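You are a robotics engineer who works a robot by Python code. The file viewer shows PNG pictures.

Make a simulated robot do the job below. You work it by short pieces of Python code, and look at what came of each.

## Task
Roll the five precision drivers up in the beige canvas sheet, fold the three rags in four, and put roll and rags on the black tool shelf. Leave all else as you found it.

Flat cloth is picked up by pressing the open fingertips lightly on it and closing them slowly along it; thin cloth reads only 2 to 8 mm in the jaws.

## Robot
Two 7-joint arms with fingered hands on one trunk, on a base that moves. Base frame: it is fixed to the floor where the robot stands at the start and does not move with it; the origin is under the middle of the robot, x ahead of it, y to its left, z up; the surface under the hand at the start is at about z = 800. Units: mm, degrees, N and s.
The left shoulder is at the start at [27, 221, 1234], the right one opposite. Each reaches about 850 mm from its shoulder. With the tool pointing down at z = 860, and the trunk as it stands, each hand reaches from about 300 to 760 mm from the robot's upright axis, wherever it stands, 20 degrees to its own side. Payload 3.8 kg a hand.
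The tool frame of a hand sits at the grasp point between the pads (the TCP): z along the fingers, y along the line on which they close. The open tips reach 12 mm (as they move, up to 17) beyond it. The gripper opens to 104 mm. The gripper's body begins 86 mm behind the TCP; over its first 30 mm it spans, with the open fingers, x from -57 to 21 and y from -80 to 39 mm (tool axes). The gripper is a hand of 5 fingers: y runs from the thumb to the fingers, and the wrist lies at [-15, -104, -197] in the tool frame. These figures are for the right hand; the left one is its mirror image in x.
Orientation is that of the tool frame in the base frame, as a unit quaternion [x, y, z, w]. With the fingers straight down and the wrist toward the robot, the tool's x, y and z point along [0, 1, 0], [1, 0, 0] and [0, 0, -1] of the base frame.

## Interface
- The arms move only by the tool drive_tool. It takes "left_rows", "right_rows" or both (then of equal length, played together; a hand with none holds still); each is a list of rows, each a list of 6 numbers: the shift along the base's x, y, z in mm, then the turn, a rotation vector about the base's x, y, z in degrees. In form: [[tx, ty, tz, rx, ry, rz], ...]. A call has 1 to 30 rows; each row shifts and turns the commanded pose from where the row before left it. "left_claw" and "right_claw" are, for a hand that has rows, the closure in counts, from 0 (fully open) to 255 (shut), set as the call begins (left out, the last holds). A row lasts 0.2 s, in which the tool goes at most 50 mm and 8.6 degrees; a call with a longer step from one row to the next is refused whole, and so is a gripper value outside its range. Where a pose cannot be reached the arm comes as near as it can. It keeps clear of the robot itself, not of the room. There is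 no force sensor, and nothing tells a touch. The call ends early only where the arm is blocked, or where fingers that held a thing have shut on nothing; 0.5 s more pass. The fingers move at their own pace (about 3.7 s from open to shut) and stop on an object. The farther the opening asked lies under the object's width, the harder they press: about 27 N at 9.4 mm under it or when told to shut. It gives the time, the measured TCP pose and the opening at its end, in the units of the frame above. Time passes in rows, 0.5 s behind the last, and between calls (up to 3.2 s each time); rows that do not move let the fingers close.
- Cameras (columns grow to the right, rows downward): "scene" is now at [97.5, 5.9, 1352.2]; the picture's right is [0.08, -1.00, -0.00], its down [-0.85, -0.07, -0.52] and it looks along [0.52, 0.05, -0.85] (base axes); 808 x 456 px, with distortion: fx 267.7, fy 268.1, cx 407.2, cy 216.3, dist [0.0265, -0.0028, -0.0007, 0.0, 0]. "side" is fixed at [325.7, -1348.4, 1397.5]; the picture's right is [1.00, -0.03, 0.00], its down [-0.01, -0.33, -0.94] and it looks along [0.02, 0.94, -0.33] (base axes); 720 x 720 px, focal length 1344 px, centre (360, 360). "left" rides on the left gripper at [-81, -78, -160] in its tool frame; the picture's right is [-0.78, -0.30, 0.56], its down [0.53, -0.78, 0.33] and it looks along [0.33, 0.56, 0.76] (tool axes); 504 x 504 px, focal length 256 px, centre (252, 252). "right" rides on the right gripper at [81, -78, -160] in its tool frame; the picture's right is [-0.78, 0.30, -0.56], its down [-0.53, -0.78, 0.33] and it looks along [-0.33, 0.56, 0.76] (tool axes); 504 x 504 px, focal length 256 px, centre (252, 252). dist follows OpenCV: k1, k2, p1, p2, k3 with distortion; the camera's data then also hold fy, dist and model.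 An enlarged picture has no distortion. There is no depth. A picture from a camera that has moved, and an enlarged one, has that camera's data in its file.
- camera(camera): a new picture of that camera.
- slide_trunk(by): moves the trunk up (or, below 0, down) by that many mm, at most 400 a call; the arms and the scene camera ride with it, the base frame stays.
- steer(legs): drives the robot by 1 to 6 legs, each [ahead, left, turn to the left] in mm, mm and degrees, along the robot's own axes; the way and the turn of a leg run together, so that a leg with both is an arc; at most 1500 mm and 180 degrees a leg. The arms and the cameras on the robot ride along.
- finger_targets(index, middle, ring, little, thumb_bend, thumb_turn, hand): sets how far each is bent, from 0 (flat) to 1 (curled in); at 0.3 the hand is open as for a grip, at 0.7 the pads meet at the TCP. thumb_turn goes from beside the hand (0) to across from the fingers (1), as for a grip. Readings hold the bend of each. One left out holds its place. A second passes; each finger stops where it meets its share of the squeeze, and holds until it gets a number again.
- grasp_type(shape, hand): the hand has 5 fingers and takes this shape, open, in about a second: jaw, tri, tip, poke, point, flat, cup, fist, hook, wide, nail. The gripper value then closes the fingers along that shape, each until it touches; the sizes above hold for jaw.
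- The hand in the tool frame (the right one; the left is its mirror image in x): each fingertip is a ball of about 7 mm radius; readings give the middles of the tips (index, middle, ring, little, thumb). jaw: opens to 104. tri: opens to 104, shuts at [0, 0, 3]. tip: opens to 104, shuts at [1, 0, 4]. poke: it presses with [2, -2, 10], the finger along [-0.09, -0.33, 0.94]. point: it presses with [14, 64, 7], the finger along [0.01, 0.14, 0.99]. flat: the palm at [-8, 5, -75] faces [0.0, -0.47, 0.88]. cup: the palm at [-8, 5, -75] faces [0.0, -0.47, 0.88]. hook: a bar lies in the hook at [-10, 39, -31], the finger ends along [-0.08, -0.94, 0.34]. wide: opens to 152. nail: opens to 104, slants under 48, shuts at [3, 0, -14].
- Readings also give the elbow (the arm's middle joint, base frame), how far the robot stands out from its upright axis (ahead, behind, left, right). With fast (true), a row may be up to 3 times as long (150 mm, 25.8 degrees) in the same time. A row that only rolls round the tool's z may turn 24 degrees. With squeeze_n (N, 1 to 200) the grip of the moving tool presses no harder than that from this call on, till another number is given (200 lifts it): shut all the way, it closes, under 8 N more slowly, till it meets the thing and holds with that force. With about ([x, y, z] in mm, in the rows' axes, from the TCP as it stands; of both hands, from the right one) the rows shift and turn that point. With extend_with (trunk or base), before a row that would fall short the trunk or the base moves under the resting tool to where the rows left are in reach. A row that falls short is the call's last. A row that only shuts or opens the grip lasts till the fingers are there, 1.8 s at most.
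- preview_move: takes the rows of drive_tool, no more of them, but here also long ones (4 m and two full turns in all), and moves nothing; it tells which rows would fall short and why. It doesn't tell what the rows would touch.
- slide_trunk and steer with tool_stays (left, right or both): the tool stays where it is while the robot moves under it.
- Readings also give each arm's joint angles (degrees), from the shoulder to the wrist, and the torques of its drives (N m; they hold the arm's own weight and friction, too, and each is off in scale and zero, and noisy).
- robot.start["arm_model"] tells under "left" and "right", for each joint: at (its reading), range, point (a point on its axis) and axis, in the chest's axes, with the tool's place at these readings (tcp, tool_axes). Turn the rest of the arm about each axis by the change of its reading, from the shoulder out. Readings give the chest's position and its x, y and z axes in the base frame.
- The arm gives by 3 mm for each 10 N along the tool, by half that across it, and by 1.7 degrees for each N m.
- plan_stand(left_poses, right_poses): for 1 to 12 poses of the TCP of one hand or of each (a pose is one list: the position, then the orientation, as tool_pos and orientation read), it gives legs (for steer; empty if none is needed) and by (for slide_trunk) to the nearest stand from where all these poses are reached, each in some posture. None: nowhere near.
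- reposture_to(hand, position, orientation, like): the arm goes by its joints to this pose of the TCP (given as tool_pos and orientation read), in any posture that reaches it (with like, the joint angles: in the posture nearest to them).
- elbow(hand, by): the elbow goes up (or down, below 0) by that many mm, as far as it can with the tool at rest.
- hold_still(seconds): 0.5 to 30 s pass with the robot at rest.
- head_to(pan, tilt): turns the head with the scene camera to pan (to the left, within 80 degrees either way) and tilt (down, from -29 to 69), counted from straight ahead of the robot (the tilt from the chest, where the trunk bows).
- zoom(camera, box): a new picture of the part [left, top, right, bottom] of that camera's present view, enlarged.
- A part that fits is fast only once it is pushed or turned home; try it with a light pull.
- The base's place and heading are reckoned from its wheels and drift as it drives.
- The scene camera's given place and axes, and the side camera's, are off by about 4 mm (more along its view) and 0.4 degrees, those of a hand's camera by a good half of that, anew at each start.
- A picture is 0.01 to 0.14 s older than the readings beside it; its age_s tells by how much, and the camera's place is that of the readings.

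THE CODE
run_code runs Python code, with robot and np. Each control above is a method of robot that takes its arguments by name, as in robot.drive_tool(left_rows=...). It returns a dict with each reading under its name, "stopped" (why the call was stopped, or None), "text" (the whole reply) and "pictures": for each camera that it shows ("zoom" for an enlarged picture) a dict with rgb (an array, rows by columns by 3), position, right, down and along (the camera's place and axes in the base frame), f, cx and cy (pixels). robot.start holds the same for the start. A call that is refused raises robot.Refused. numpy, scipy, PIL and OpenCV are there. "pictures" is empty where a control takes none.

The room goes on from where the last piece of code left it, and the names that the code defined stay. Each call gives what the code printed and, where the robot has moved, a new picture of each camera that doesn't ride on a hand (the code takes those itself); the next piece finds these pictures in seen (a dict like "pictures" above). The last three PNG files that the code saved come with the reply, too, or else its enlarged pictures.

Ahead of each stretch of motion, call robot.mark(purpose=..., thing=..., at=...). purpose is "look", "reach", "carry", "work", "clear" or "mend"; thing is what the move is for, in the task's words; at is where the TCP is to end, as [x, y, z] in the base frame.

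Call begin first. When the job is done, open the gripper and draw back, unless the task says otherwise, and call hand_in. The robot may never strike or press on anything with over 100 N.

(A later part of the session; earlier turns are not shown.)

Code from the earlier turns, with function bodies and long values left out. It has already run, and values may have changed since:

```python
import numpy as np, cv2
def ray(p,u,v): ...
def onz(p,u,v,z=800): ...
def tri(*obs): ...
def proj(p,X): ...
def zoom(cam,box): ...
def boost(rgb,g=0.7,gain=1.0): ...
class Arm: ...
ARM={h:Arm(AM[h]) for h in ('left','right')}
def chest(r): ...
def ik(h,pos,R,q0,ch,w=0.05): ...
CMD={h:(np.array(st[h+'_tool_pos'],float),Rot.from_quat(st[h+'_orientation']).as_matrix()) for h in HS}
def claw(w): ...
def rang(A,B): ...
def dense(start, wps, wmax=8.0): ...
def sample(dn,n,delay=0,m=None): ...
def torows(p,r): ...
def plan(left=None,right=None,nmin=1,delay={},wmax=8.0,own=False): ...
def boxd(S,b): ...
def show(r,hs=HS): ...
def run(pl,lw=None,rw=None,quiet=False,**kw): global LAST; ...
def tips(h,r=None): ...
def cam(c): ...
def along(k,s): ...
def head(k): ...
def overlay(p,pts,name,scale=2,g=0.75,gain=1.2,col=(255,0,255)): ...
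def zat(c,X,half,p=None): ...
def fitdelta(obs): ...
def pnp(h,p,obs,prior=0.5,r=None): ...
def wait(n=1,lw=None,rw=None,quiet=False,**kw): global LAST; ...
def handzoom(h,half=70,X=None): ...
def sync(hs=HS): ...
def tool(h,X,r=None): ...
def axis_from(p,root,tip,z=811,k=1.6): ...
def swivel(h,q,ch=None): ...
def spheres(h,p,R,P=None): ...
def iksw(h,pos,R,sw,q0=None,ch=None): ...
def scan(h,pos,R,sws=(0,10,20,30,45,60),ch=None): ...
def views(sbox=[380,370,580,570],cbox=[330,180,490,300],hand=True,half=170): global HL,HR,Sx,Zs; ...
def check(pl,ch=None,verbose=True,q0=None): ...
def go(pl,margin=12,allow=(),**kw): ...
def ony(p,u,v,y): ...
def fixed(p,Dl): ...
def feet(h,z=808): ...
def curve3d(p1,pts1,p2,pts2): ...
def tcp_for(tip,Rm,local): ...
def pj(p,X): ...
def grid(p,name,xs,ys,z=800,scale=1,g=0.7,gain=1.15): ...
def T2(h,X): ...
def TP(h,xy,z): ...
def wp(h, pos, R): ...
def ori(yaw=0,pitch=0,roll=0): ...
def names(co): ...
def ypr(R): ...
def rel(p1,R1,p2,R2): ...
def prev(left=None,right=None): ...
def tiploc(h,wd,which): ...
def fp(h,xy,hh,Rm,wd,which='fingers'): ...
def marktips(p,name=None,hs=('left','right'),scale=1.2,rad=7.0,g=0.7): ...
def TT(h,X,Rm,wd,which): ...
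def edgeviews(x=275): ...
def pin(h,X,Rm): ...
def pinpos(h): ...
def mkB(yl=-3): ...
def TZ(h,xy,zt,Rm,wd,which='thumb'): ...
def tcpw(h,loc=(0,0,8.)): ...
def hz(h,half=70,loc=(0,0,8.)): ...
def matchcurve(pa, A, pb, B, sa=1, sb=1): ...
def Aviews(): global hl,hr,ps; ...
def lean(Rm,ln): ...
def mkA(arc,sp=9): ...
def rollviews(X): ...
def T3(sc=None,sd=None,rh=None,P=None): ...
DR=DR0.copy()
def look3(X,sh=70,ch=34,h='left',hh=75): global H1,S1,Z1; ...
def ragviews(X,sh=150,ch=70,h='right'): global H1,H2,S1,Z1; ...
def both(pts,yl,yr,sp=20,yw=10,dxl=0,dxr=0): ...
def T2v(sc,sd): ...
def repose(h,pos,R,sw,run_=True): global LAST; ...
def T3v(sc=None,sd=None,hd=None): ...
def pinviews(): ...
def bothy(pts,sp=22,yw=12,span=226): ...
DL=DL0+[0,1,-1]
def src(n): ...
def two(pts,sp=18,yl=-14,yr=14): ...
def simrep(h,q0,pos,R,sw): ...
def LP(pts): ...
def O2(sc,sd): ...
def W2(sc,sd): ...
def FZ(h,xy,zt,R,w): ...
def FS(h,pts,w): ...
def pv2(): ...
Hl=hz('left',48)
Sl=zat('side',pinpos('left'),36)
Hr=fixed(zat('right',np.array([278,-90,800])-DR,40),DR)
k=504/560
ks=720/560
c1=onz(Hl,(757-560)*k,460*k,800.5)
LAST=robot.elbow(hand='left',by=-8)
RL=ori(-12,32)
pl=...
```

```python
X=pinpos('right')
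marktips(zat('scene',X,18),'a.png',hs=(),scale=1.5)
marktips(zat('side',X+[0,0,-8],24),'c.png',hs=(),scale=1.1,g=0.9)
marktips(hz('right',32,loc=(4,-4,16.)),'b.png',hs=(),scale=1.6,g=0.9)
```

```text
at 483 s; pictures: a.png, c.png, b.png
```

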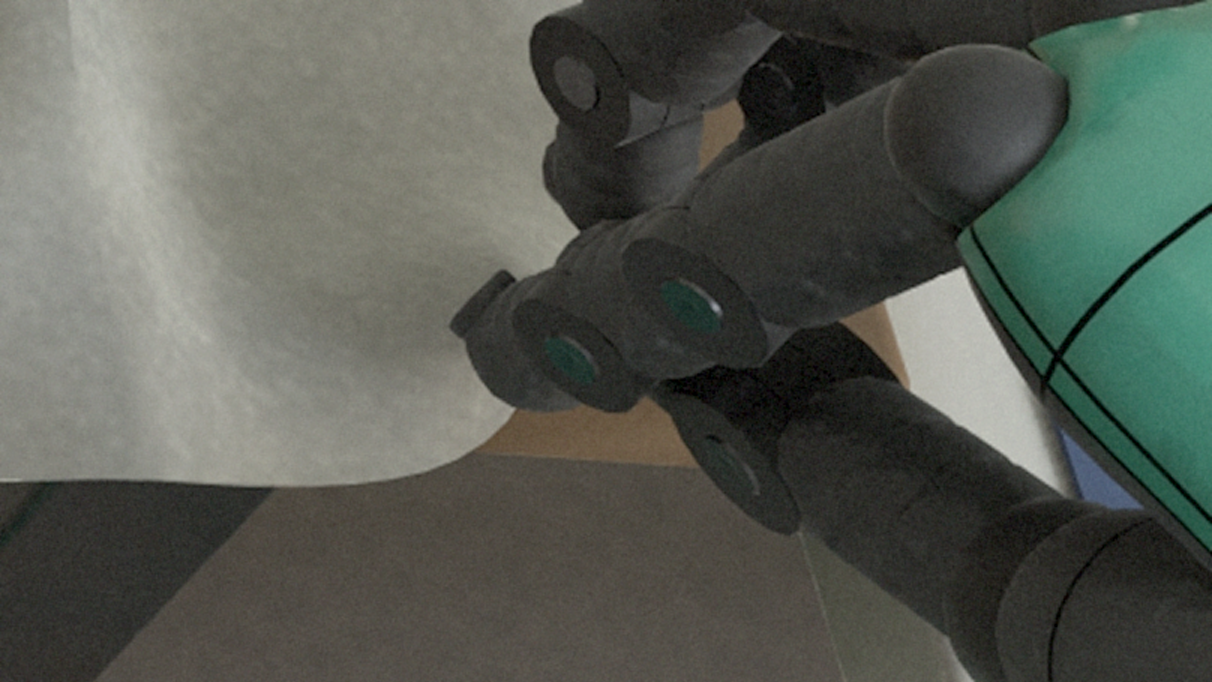

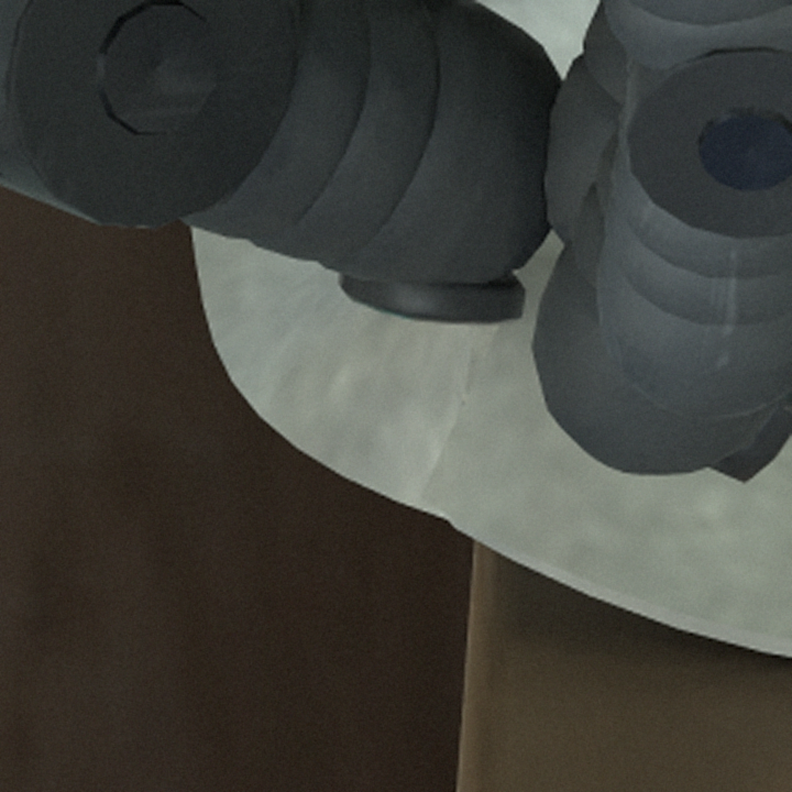

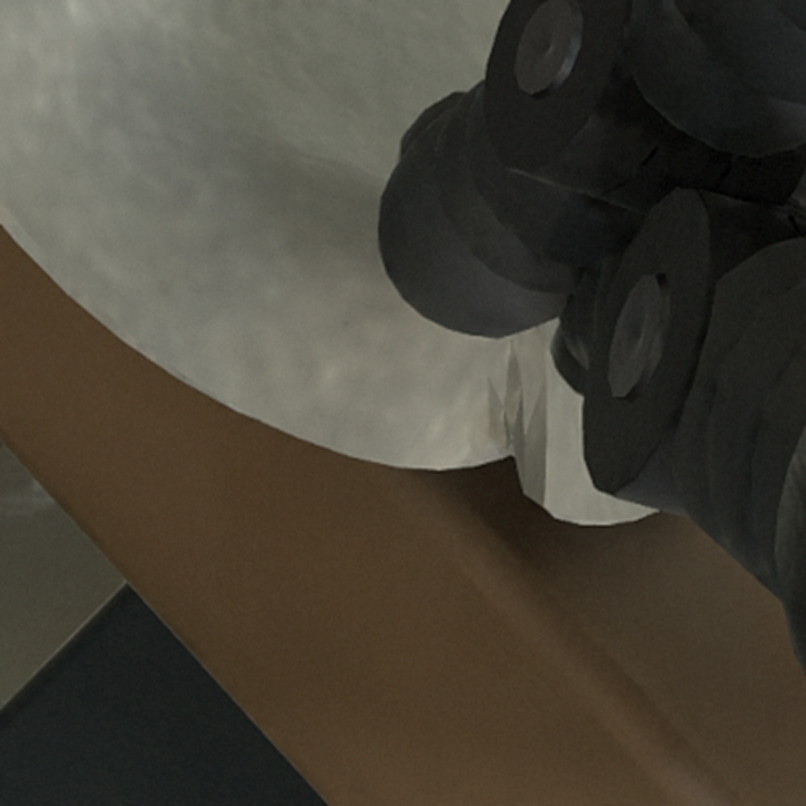

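```python
RL=ori(-5,32);RR=ori(28,32)
pl=plan(left=[(FZ('left',[301,-89],829,RL,34),RL,3)],right=[(FZ('right',[296,-314],836,RR,34),RR,3)],nmin=7)
go(pl,lw=34,rw=34,quiet=True,allow=('left table','right table'))
pv2();marktips(zat('scene',[290,-205,805],44),'a.png',hs=(),scale=1.8)
```

```text
left end q [ 17.2  20.8 -79.3 107.7 -51.  -75.5  84.5] elbow [ 20.  253.1 960.4]
right end q [-46.6  58.1   5.8 116.6   9.    9.4  33.6] elbow [-151.4 -514.6 1114. ]
rows 7 {'left lever': (26, 16, 1)} {'q2': (np.float64(20.8), 7)}
at 484 s; pictures: scene, side, b.png, a.png
```

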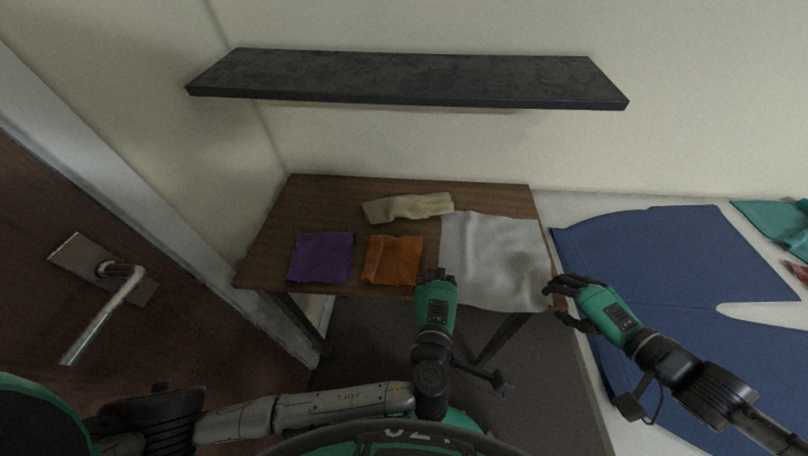

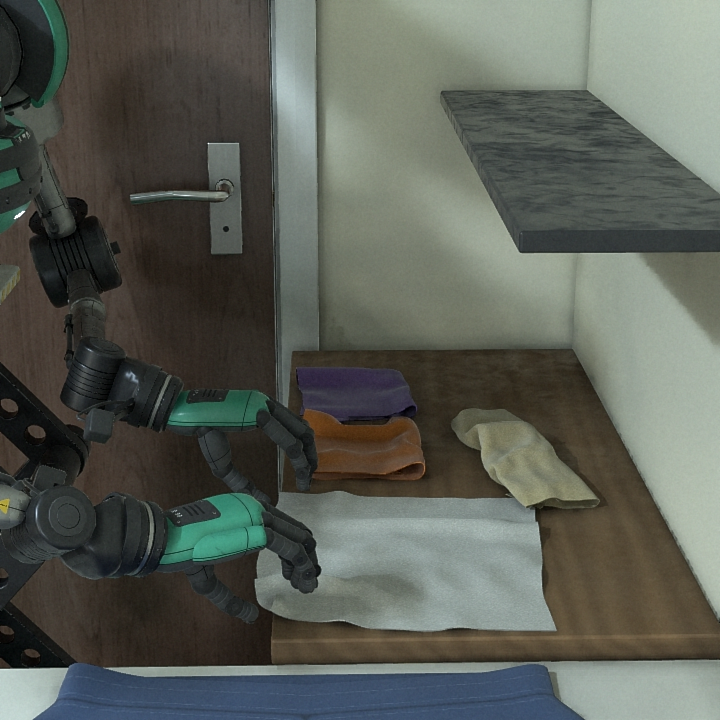

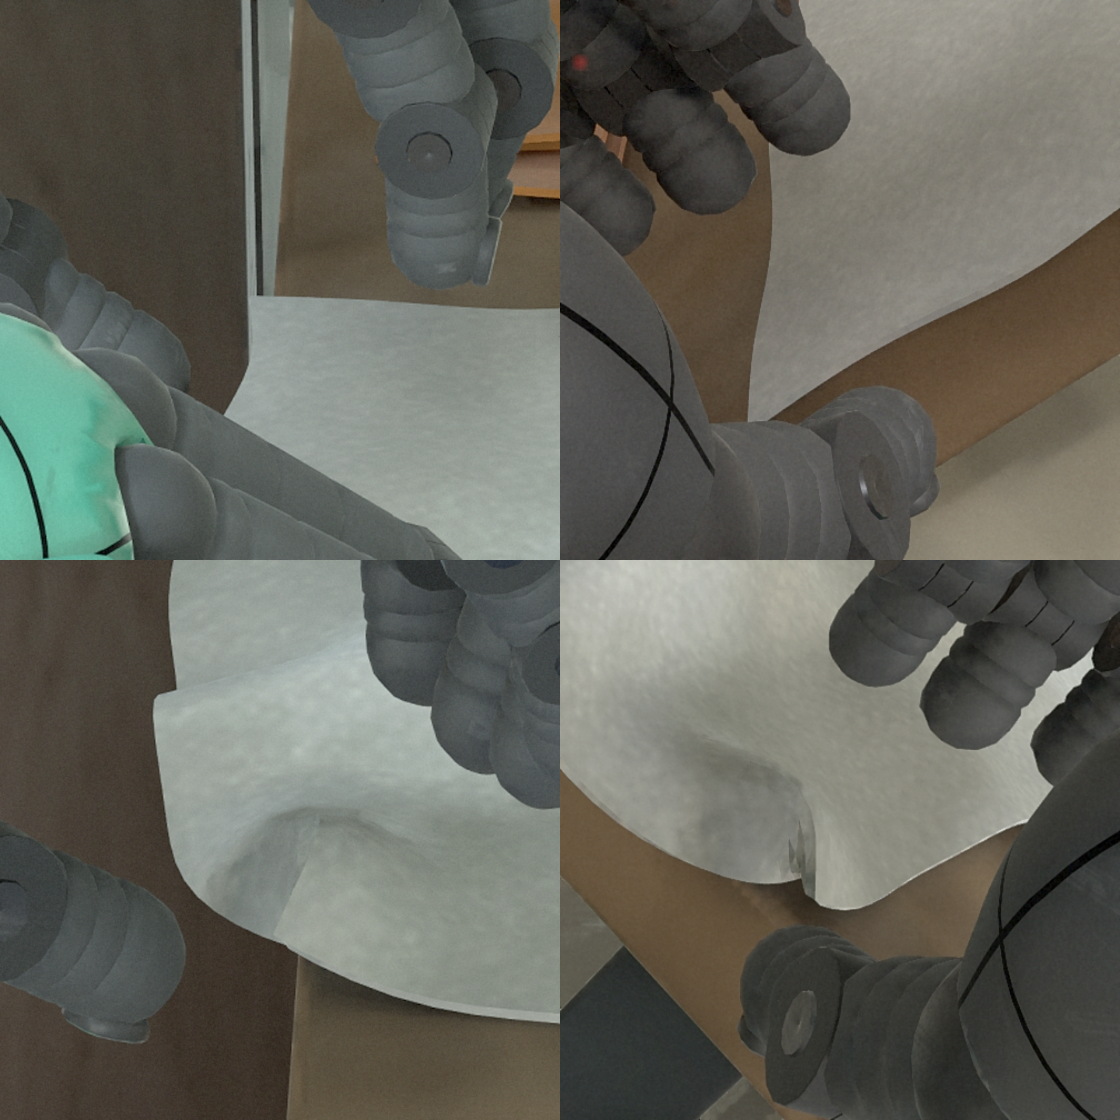

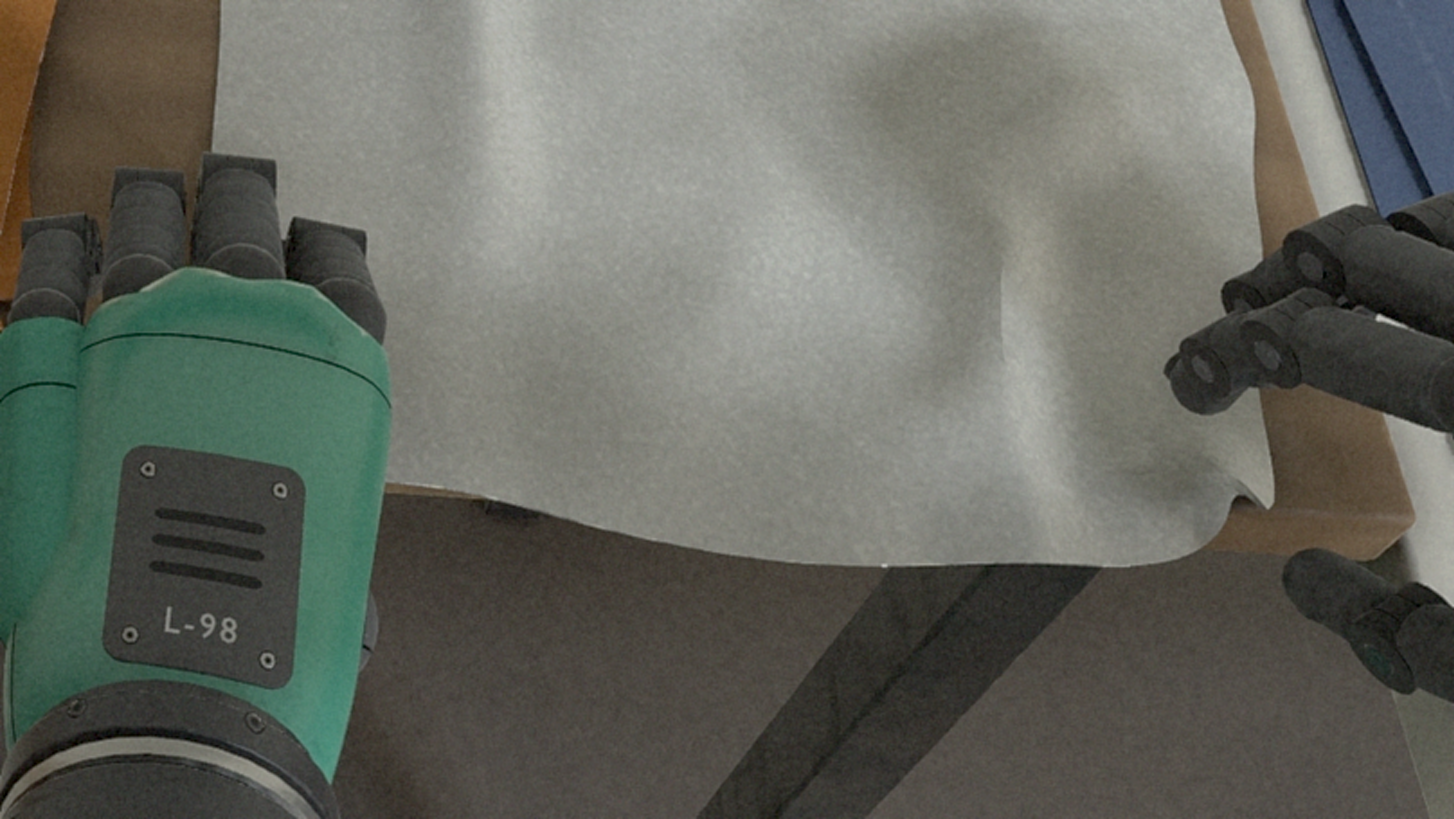

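```python
Zx=zat('scene',[290,-205,805],44);Hx=hz('right',48);Sx=zat('side',pinpos('right'),36)
print(tri((Zx,1270/1.8,510/1.8),(Hx,(822-560)*k,(905-560)*k),(Sx,287*ks,(944-560)*ks)))
print('near edge',onz(Zx,1130/1.8,565/1.8,802),onz(Zx,1205/1.8,545/1.8,802),'right edge',onz(Zx,1262/1.8,400/1.8,801),onz(Zx,1255/1.8,250/1.8,801))
print(tips('right')+DR)
```

```text
(array([ 276.1, -324.6,  805.4]), [1.1, 1.0, 0.4])
near edge [ 261.1 -290.7  802. ] [ 267.1 -308.7  802. ] right edge [ 304.1 -331.4  801. ] [ 343.8 -340.1  801. ]
[[ 292.  -305.6  830.6]
 [ 299.9 -319.8  830.4]
 [ 305.2 -336.9  834.2]
 [ 309.2 -351.7  845.2]
 [ 257.4 -331.4  806. ]]
at 484 s; pictures: 1421_zoom.png, 1423_zoom.png, 1425_zoom.png
```

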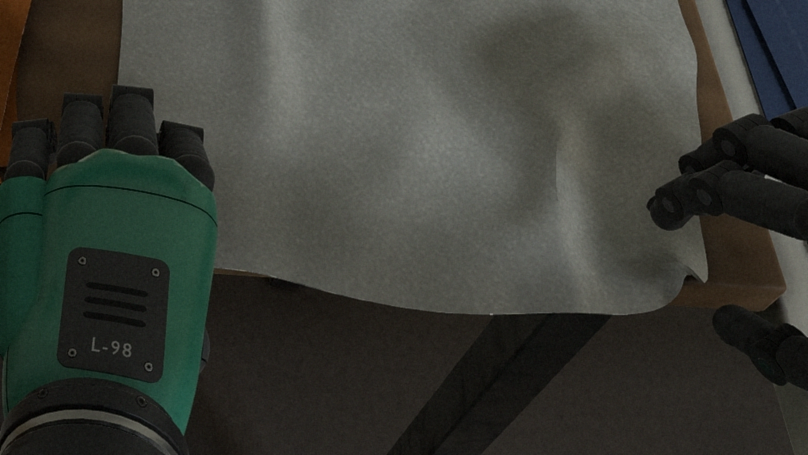

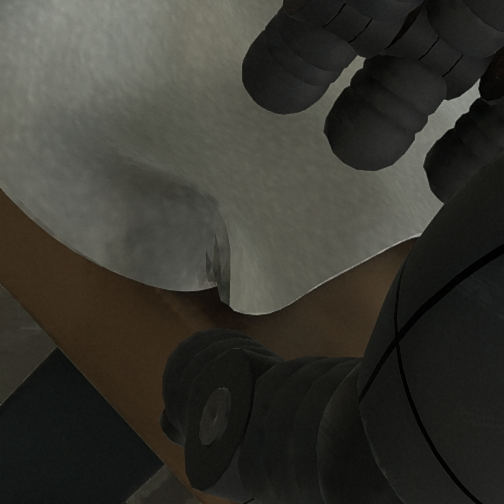

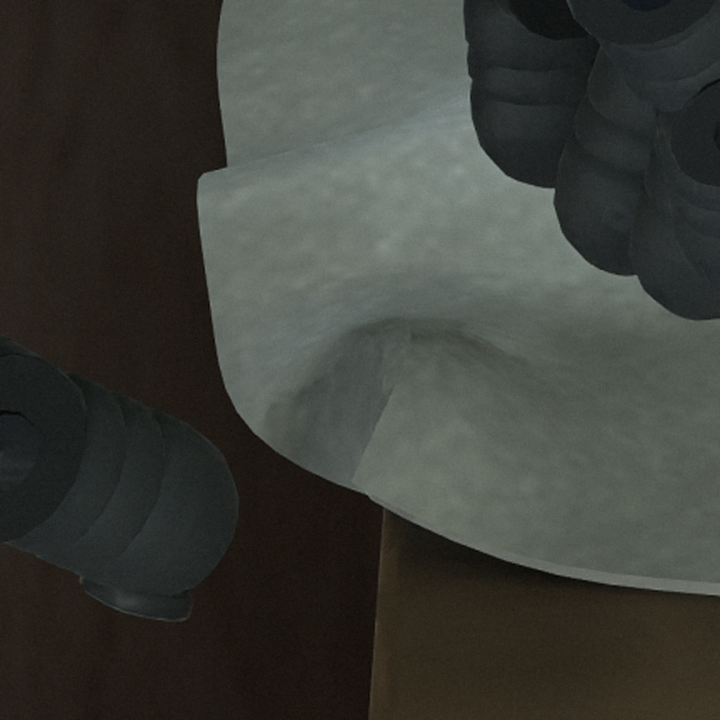

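```python
robot.mark(purpose='mend',thing='white rag: take both near corners again',at=[268,-205,803])
RR=ori(20,32)
pl=plan(left=[(FZ('left',[301,-89],815,RL,34),RL,7),(FZ('left',[301,-89],811.4,RL,34),RL,2.5)],right=[(FZ('right',[300,-311],815,RR,34),RR,7),(FZ('right',[300,-311],810.6,RR,34),RR,2.5)])
go(pl,allow=('left table','right table'))
pl=plan(left=[(FZ('left',[283,-89],811.4,RL,26),RL,3)],right=[(FZ('right',[283,-316],810.6,RR,26),RR,3)],nmin=7)
go(pl,lw=26,rw=26,allow=('left table','right table'))
pv2();marktips(zat('scene',[290,-205,805],44),'a.png',hs=(),scale=1.8)
```

```text
left end q [ 16.7  20.3 -79.6 104.4 -52.3 -73.9  87.1] elbow [ 17.7 250.7 959.1]
right end q [-41.3  45.4   1.8 115.4   5.7   3.5  28.9] elbow [-176.8 -473.8 1068.3]
rows 6 {'left lever': (39, 16, 1)} {'q2': (np.float64(20.3), 6)}
t 485.8 stopped None chest [-94.2, -43.8, 1236.7]
left [ 278.8 -100.2  803.7] err [-0.7 -0.7  2.1] 0.2 w 34.2 elbow [17.0, 250.1, 959.1] q [16.5, 20.2, -79.3, 104.7, -52.5, -73.9, 86.8] tq [3.45, -1.82, 1.32, 4.99, -0.32, 0.13, -0.02]
    tips [[-6.2, 23.8, 4.1], [10.6, 24.7, 4.0], [27.9, 23.8, -0.3], [43.2, 26.0, -12.0], [0.3, -25.6, 2.9]]
right [ 280.3 -317.8  802.9] err [0.2 1.7 2.1] 0.3 w 31.9 elbow [-176.0, -474.1, 1068.9] q [-41.3, 45.6, 1.8, 115.8, 6.1, 3.0, 29.0] tq [1.16, 4.85, 5.12, 4.33, 0.11, 0.72, -0.04]
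    tips [[5.6, 23.8, 4.0], [-10.6, 24.0, 4.3], [-28.2, 23.2, -0.7], [-43.1, 26.2, -11.9], [-1.2, -25.4, 2.8]]
left end q [ 15.3  20.5 -80.3 105.8 -53.7 -75.1  86.9] elbow [  9.6 252.2 958. ]
right end q [-44.9  45.1   4.1 116.6   5.7   4.8  28.5] elbow [-188.3 -473.  1076.5]
rows 7 {'left lever': (43, 16, 2)} {'q2': (np.float64(20.1), 0)}
t 487.7 stopped None chest [-93.7, -43.9, 1236.6]
left [ 265.1 -100.9  806.3] err [ 0.2 -1.1  2.6] 0.3 w 26.2 elbow [9.0, 252.1, 958.0] q [15.1, 20.5, -80.2, 106.2, -54.1, -75.2, 86.6] tq [2.35, -2.07, 0.6, 4.78, 0.01, 0.02, 0.0]
    tips [[-4.6, 18.2, 4.0], [11.7, 20.8, 4.5], [28.4, 20.0, -0.2], [43.6, 22.1, -11.4], [-0.5, -20.7, 3.0]]
right [ 267.1 -320.5  804.9] err [0.8 2.8 2. ] 0.4 w 25.9 elbow [-188.2, -473.1, 1076.9] q [-45.1, 45.1, 4.1, 117.3, 5.9, 4.2, 28.7] tq [1.07, 4.74, 5.21, 4.61, 0.19, 0.63, 0.06]
    tips [[6.3, 19.7, 4.0], [-11.3, 20.2, 2.9], [-27.5, 20.5, -0.1], [-43.1, 23.2, -11.5], [0.4, -20.5, 3.2]]
at 488 s; pictures: scene, side, b.png, a.png
```

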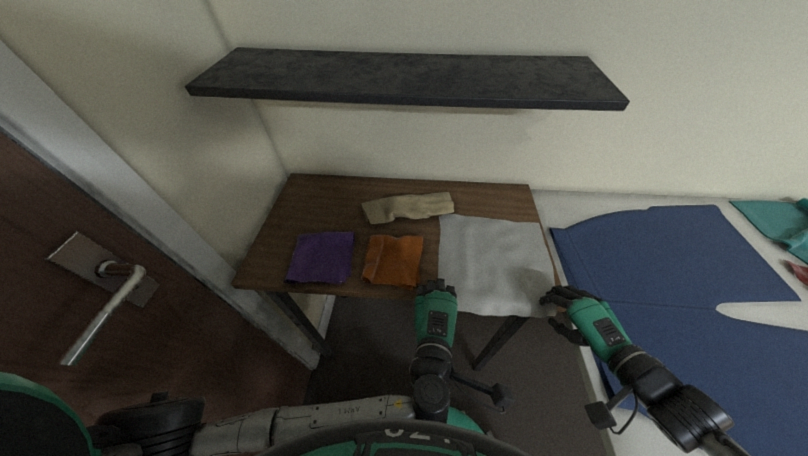

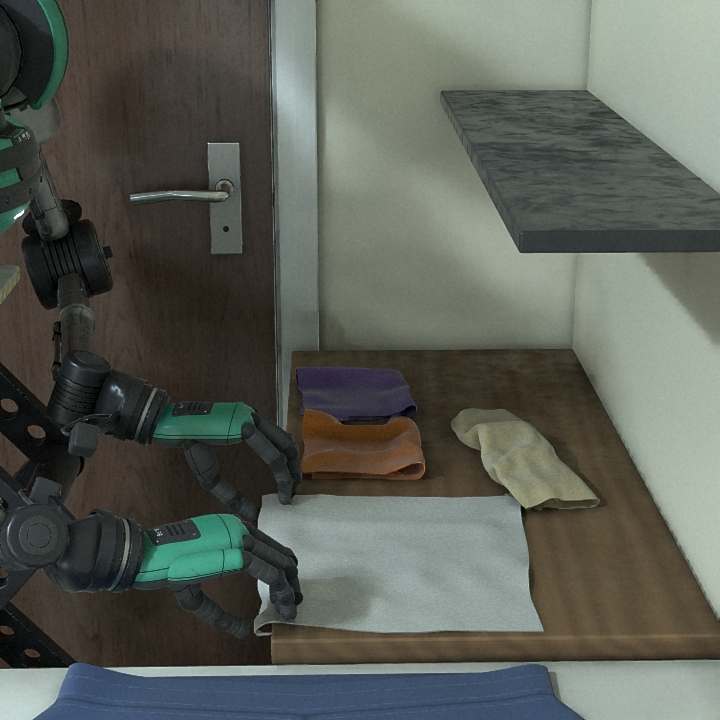

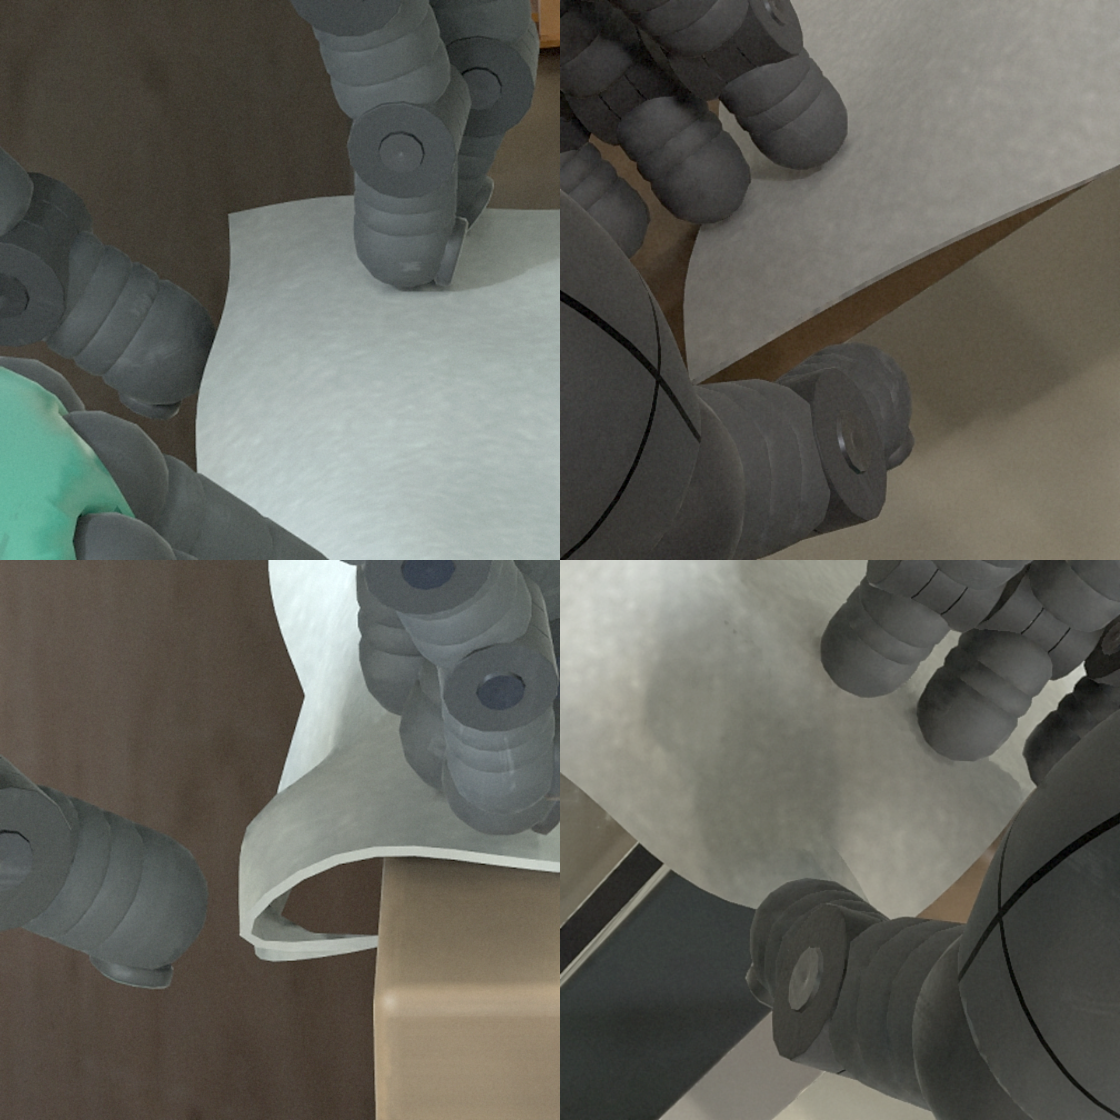

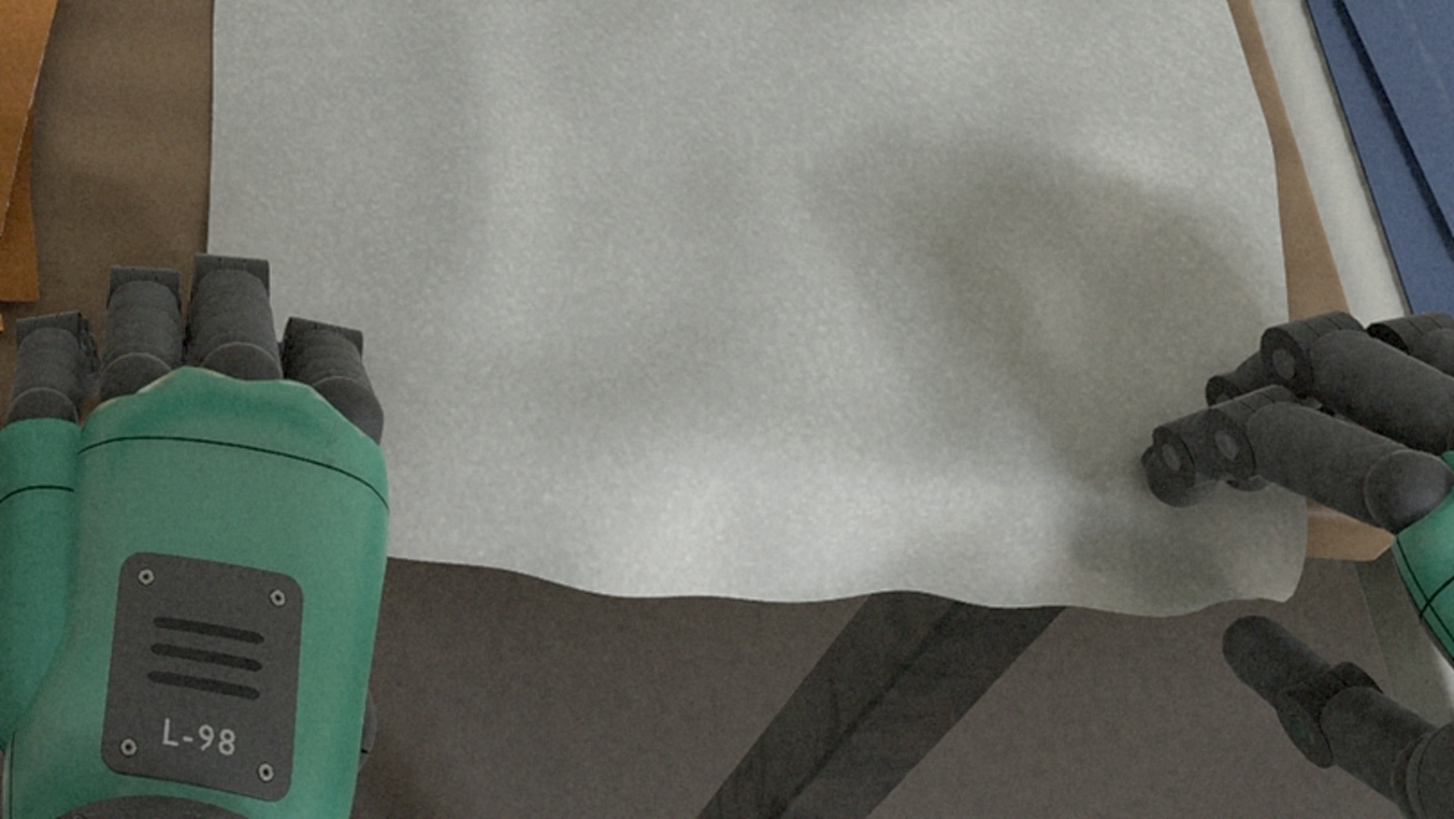

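```python
RL=ori(-6,41);RR=ori(9,45)
pl=plan(left=[(FZ('left',[283,-89],811.6,RL,28),RL,3)],right=[(FZ('right',[283,-317],810.8,RR,33),RR,3)],nmin=5)
r=check(pl)
q=r['_q']['right'];c,C=chest(LAST);tp,Rq,P=ARM['right'].fk(q,True);S_=spheres('right',C@tp+c,C@Rq,P@C.T+c);print(S_.round())
```

```text
left end q [ 15.4  20.8 -83.9 100.6 -65.6 -74.7  95.7] elbow [  8.5 253.2 957.8]
right end q [-42.6  21.4   5.2 110.7   1.   17.8  17.8] elbow [-228.8 -374.  1025.2]
rows 5 {'left lever': (44, 16, 5), 'hands': (43, (14, 14), 5)} {'q2': (np.float64(20.5), 0)}
[[ 268. -314.  835.   12.]
 [ 273. -348.  835.   12.]
 [ 272. -363.  846.   12.]
 [ 250. -315.  870.   16.]
 [ 254. -335.  870.   16.]
 [ 254. -363.  871.   16.]
 [ 209. -345.  871.   32.]
 [ 202. -326.  867.   25.]
 [ 209. -368.  867.   22.]
 [ 167. -351.  864.   38.]
 [ 118. -359.  864.   45.]
 [  58. -369.  862.   48.]
 [ 192. -332.  814.   22.]
 [ 227. -327.  800.   13.]
 [  73. -264.  857.   28.]
 [  85. -304.  859.   12.]
 [-229. -374. 1025.   76.]
 [-157. -373.  984.   30.]
 [-100. -372.  952.   30.]
 [ -43. -371.  919.   30.]
 [  14. -370.  887.   30.]
 [-159. -330. 1109.   45.]
 [-194. -352. 1067.   45.]]
at 488 s; pictures: none, as the robot has not moved
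```

```python
go(pl,lw=28,rw=33,allow=('left table','right table'))
pv2()
```

```text
left end q [ 15.4  20.8 -83.9 100.6 -65.6 -74.7  95.7] elbow [  8.5 253.2 957.8]
right end q [-42.6  21.4   5.2 110.7   1.   17.8  17.8] elbow [-228.8 -374.  1025.2]
rows 5 {'left lever': (44, 16, 5), 'hands': (43, (14, 14), 5)} {'q2': (np.float64(20.5), 0)}
t 489.5 stopped None chest [-93.8, -44.0, 1236.5]
left [ 265.2 -100.7  802.3] err [-0.3 -1.2  2. ] 0.4 w 29.1 elbow [6.9, 251.9, 957.1] q [14.9, 20.6, -83.6, 100.8, -66.2, -74.6, 95.4] tq [3.41, -2.04, 1.75, 5.43, -0.48, -0.11, -0.05]
    tips [[-6.2, 20.3, 3.9], [11.7, 20.8, 4.5], [28.1, 22.3, -0.3], [42.9, 22.5, -12.2], [0.1, -21.9, 2.8]]
right [ 266.2 -318.4  798. ] err [0.6 2.2 1.6] 0.4 w 32.9 elbow [-230.0, -371.1, 1025.0] q [-42.8, 20.8, 5.3, 111.4, 0.4, 17.1, 18.2] tq [0.43, 2.95, 4.24, 6.74, 0.14, 1.36, -0.03]
    tips [[6.3, 22.8, 4.3], [-10.9, 23.8, 4.6], [-27.8, 23.8, 0.2], [-43.1, 25.9, -11.4], [0.0, -25.4, 2.8]]
at 490 s; pictures: scene, side, b.png
```

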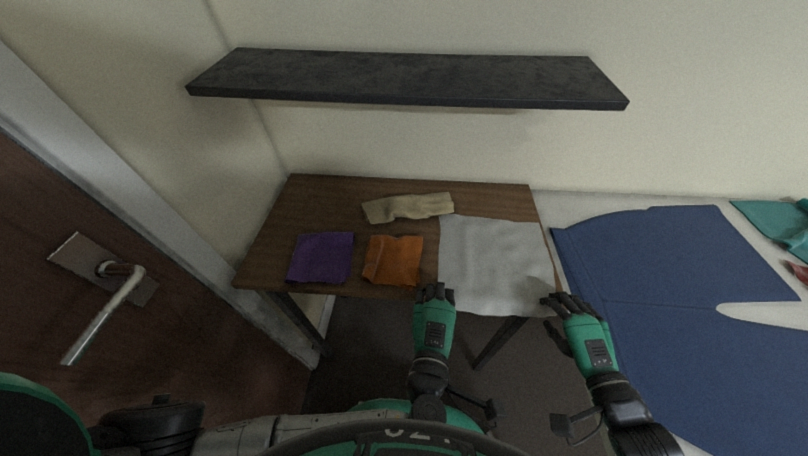

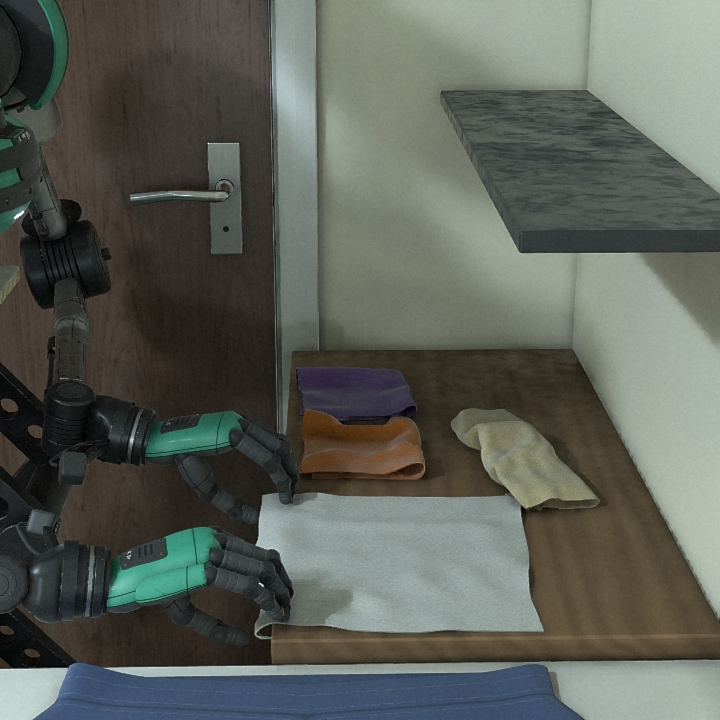

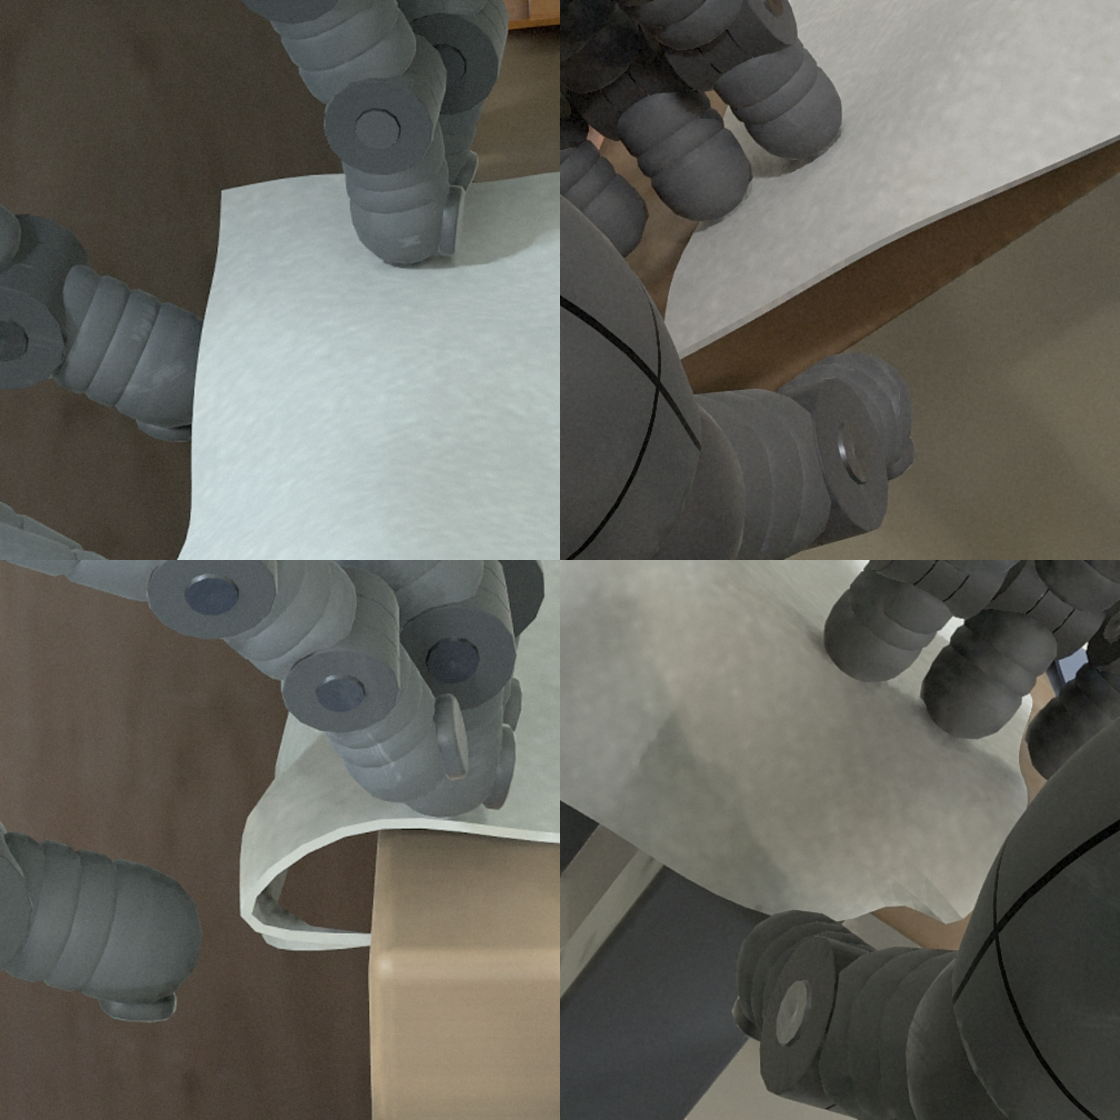

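```python
pl=plan(left=[(FZ('left',[281,-89],812.4,RL,0),RL,1.5)],right=[(FZ('right',[280.5,-317],811.8,RR,0),RR,1.5)],nmin=12)
go(pl,lw=0,rw=0,squeeze_n=15,allow=('left table','right table'))
pl=plan(left=[(CMD['left'][0]+[-6,0,18],RL,4)],right=[(CMD['right'][0]+[-6,0,18],RR,4)])
go(pl,allow=('left table','right table'))
pv2()
```

```text
left end q [ 15.8  20.8 -82.6 102.  -64.4 -74.   93.8] elbow [ 10.9 253.2 958.4]
right end q [-42.2  21.8   5.5 113.    0.6  15.1  18.7] elbow [-226.9 -376.1 1024.5]
rows 12 {'hands': (40, (14, 14), 12), 'left lever': (43, 16, 12)} {'q2': (np.float64(20.8), 12)}
t 494.5 stopped None chest [-94.1, -43.8, 1235.8]
left [ 270.6 -102.1  810.8] err [-3.5 -1.5  0.5] 0.1 w 0.0 elbow [12.9, 252.9, 958.1] q [16.2, 20.8, -83.5, 102.3, -64.1, -74.9, 93.8] tq [6.62, -1.65, 4.31, 5.4, -1.09, -0.36, -0.06]
    tips [[-6.1, 12.7, 3.8], [10.9, 12.8, 4.7], [28.0, 6.8, -0.3], [41.2, 9.2, -12.1], [2.2, -1.6, 3.1]]
right [ 274.  -316.   811.9] err [-0.6  2.8  2.8] 0.3 w 0.0 elbow [-227.9, -374.1, 1025.0] q [-42.6, 21.4, 5.5, 114.0, 0.7, 14.2, 18.6] tq [-0.05, 2.62, 3.5, 5.69, 0.1, 0.97, -0.01]
    tips [[5.8, 10.0, 4.0], [-11.2, 13.0, 3.8], [-26.8, 9.9, -1.1], [-43.4, 8.3, -11.8], [0.0, 3.9, 2.1]]
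left end q [ 16.2  21.6 -83.2 106.  -63.3 -76.   91. ] elbow [ 12.1 257.5 959.2]
right end q [-45.2  22.3   7.1 117.4   1.1  13.4  19.2] elbow [-237.  -378.8 1033.9]
rows 6 {'hands': (40, (14, 14), 6), 'left lever': (38, 16, 5)} {'q2': (np.float64(20.9), 0)}
t 496.1 stopped None chest [-93.2, -43.8, 1236.1]
left [ 267.9 -101.   828.4] err [-0.2 -0.4  0.1] 0.2 w 0.0 elbow [10.9, 256.9, 959.0] q [15.9, 21.5, -83.0, 106.1, -63.7, -76.0, 90.9] tq [4.3, -1.83, 2.16, 6.63, -1.03, -0.2, -0.06]
    tips [[-7.0, 12.8, 5.2], [11.0, 11.6, 3.7], [28.2, 5.4, 0.1], [41.6, 7.9, -12.4], [0.3, 0.9, 2.4]]
right [ 269.1 -316.7  828.3] err [0.5 2.1 1.2] 0.4 w 0.0 elbow [-237.0, -376.0, 1033.9] q [-45.4, 21.8, 7.0, 118.1, 1.1, 12.7, 19.0] tq [-0.6, 3.56, 4.64, 7.07, 0.25, 1.38, 0.05]
    tips [[5.8, 10.0, 4.0], [-11.2, 13.0, 3.8], [-26.7, 8.9, -0.7], [-43.4, 8.3, -11.8], [0.0, 3.9, 2.1]]
at 496 s; pictures: scene, side, b.png
```

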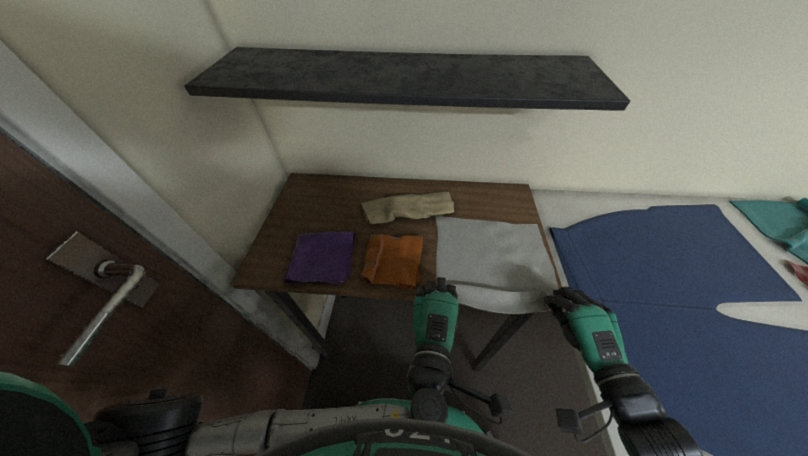

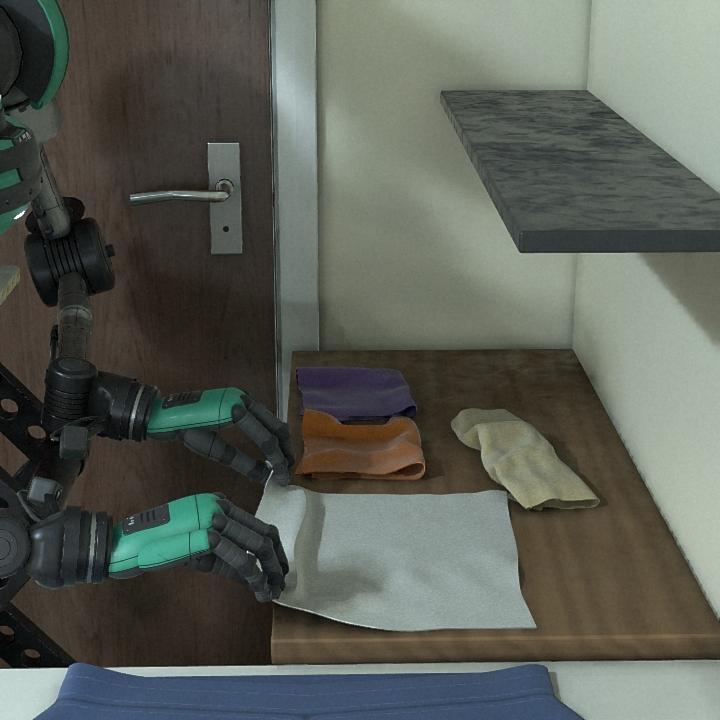

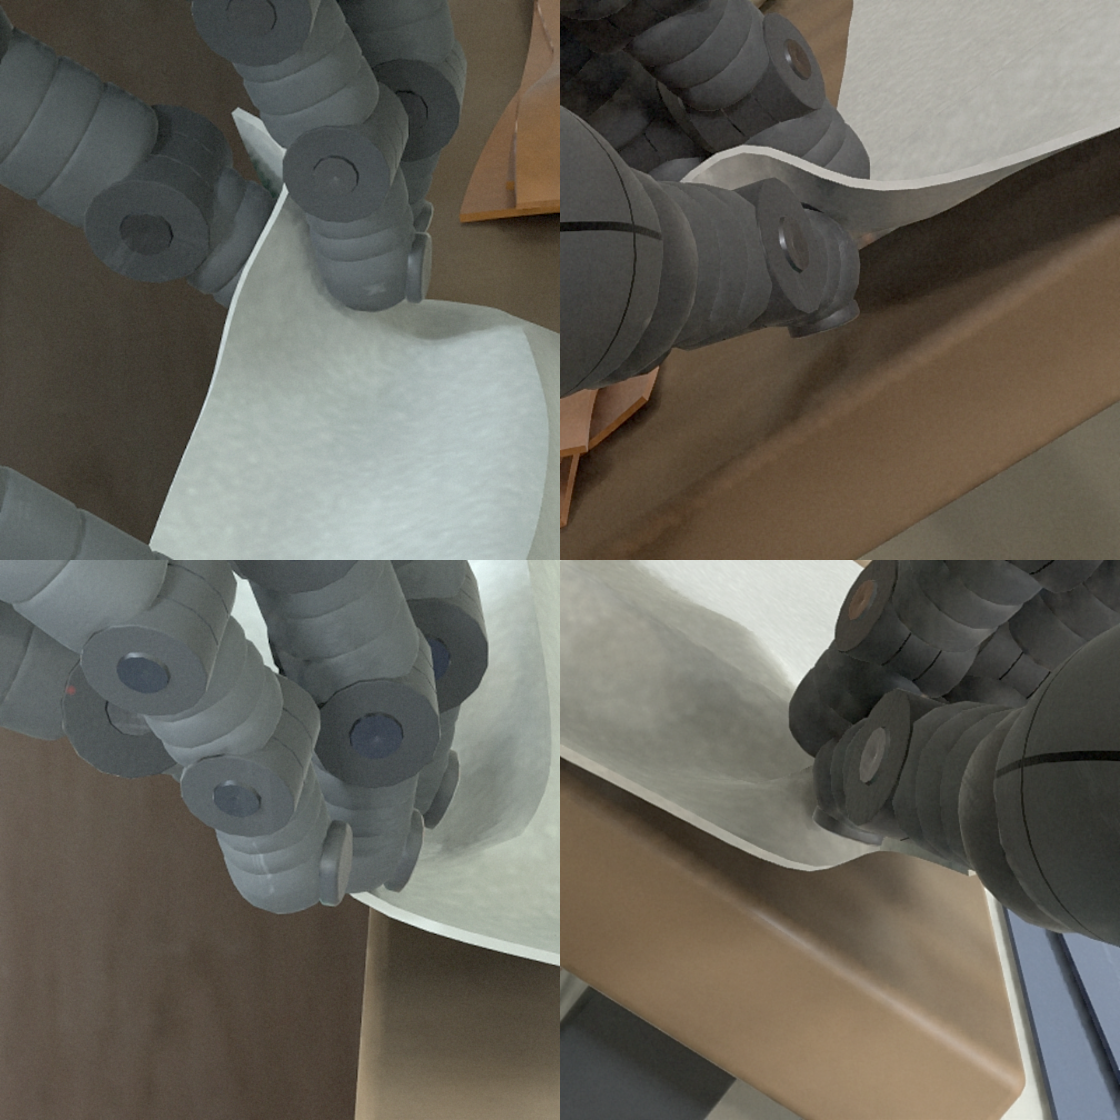

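```python
robot.mark(purpose='work',thing='white rag: first fold',at=[262,-203,872])
print(pinpos('left'),pinpos('right'))
pl=two([((262,-90,845),(262,-317,845),30,10),((256,-90,872),(256,-317,872),12,12)],yl=-9,yr=16)
go(pl)
ragviews([370,-205,830],sh=150,ch=64)
```

```text
[268.4 -90.8 819.6] [ 268.2 -315.5  818.1]
left end q [ 20.4  18.7 -69.5 123.6 -20.9 -88.4  61. ] elbow [ 40.1 244.5 963.9]
right end q [-55.5  60.9  23.  138.5  26.  -32.   32. ] elbow [-153.  -525.6 1142.5]
rows 7 {'hands': (40, (14, 14), 0), 'left lever': (24, 16, 4)} {'q2': (np.float64(18.7), 7)}
t 498.2 stopped None chest [-93.4, -44.2, 1237.1]
left [ 258.5 -100.5  881.7] err [ 0.9 -0.5  0.6] 0.1 w 0.0 elbow [37.1, 242.9, 964.0] q [19.6, 18.4, -69.0, 123.5, -21.3, -88.0, 60.4] tq [6.32, -2.74, 2.52, 6.18, -0.87, 0.41, -0.01]
    tips [[-6.1, 13.5, 5.4], [11.0, 11.6, 3.7], [28.2, 5.4, 0.1], [41.6, 7.9, -12.4], [0.3, 0.9, 2.4]]
right [ 258.6 -317.4  883.2] err [-0.   2.6  1.6] 0.4 w 0.0 elbow [-153.9, -523.1, 1137.9] q [-53.8, 60.0, 21.8, 138.8, 26.8, -33.5, 30.9] tq [3.69, 4.93, 6.12, 4.31, -0.2, 0.85, 0.0]
    tips [[5.8, 10.0, 4.0], [-11.2, 13.0, 3.8], [-26.7, 8.9, -0.7], [-43.4, 8.3, -11.8], [0.0, 3.9, 2.1]]
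at 498 s; pictures: scene, side, c.png, a.png, b.png
```

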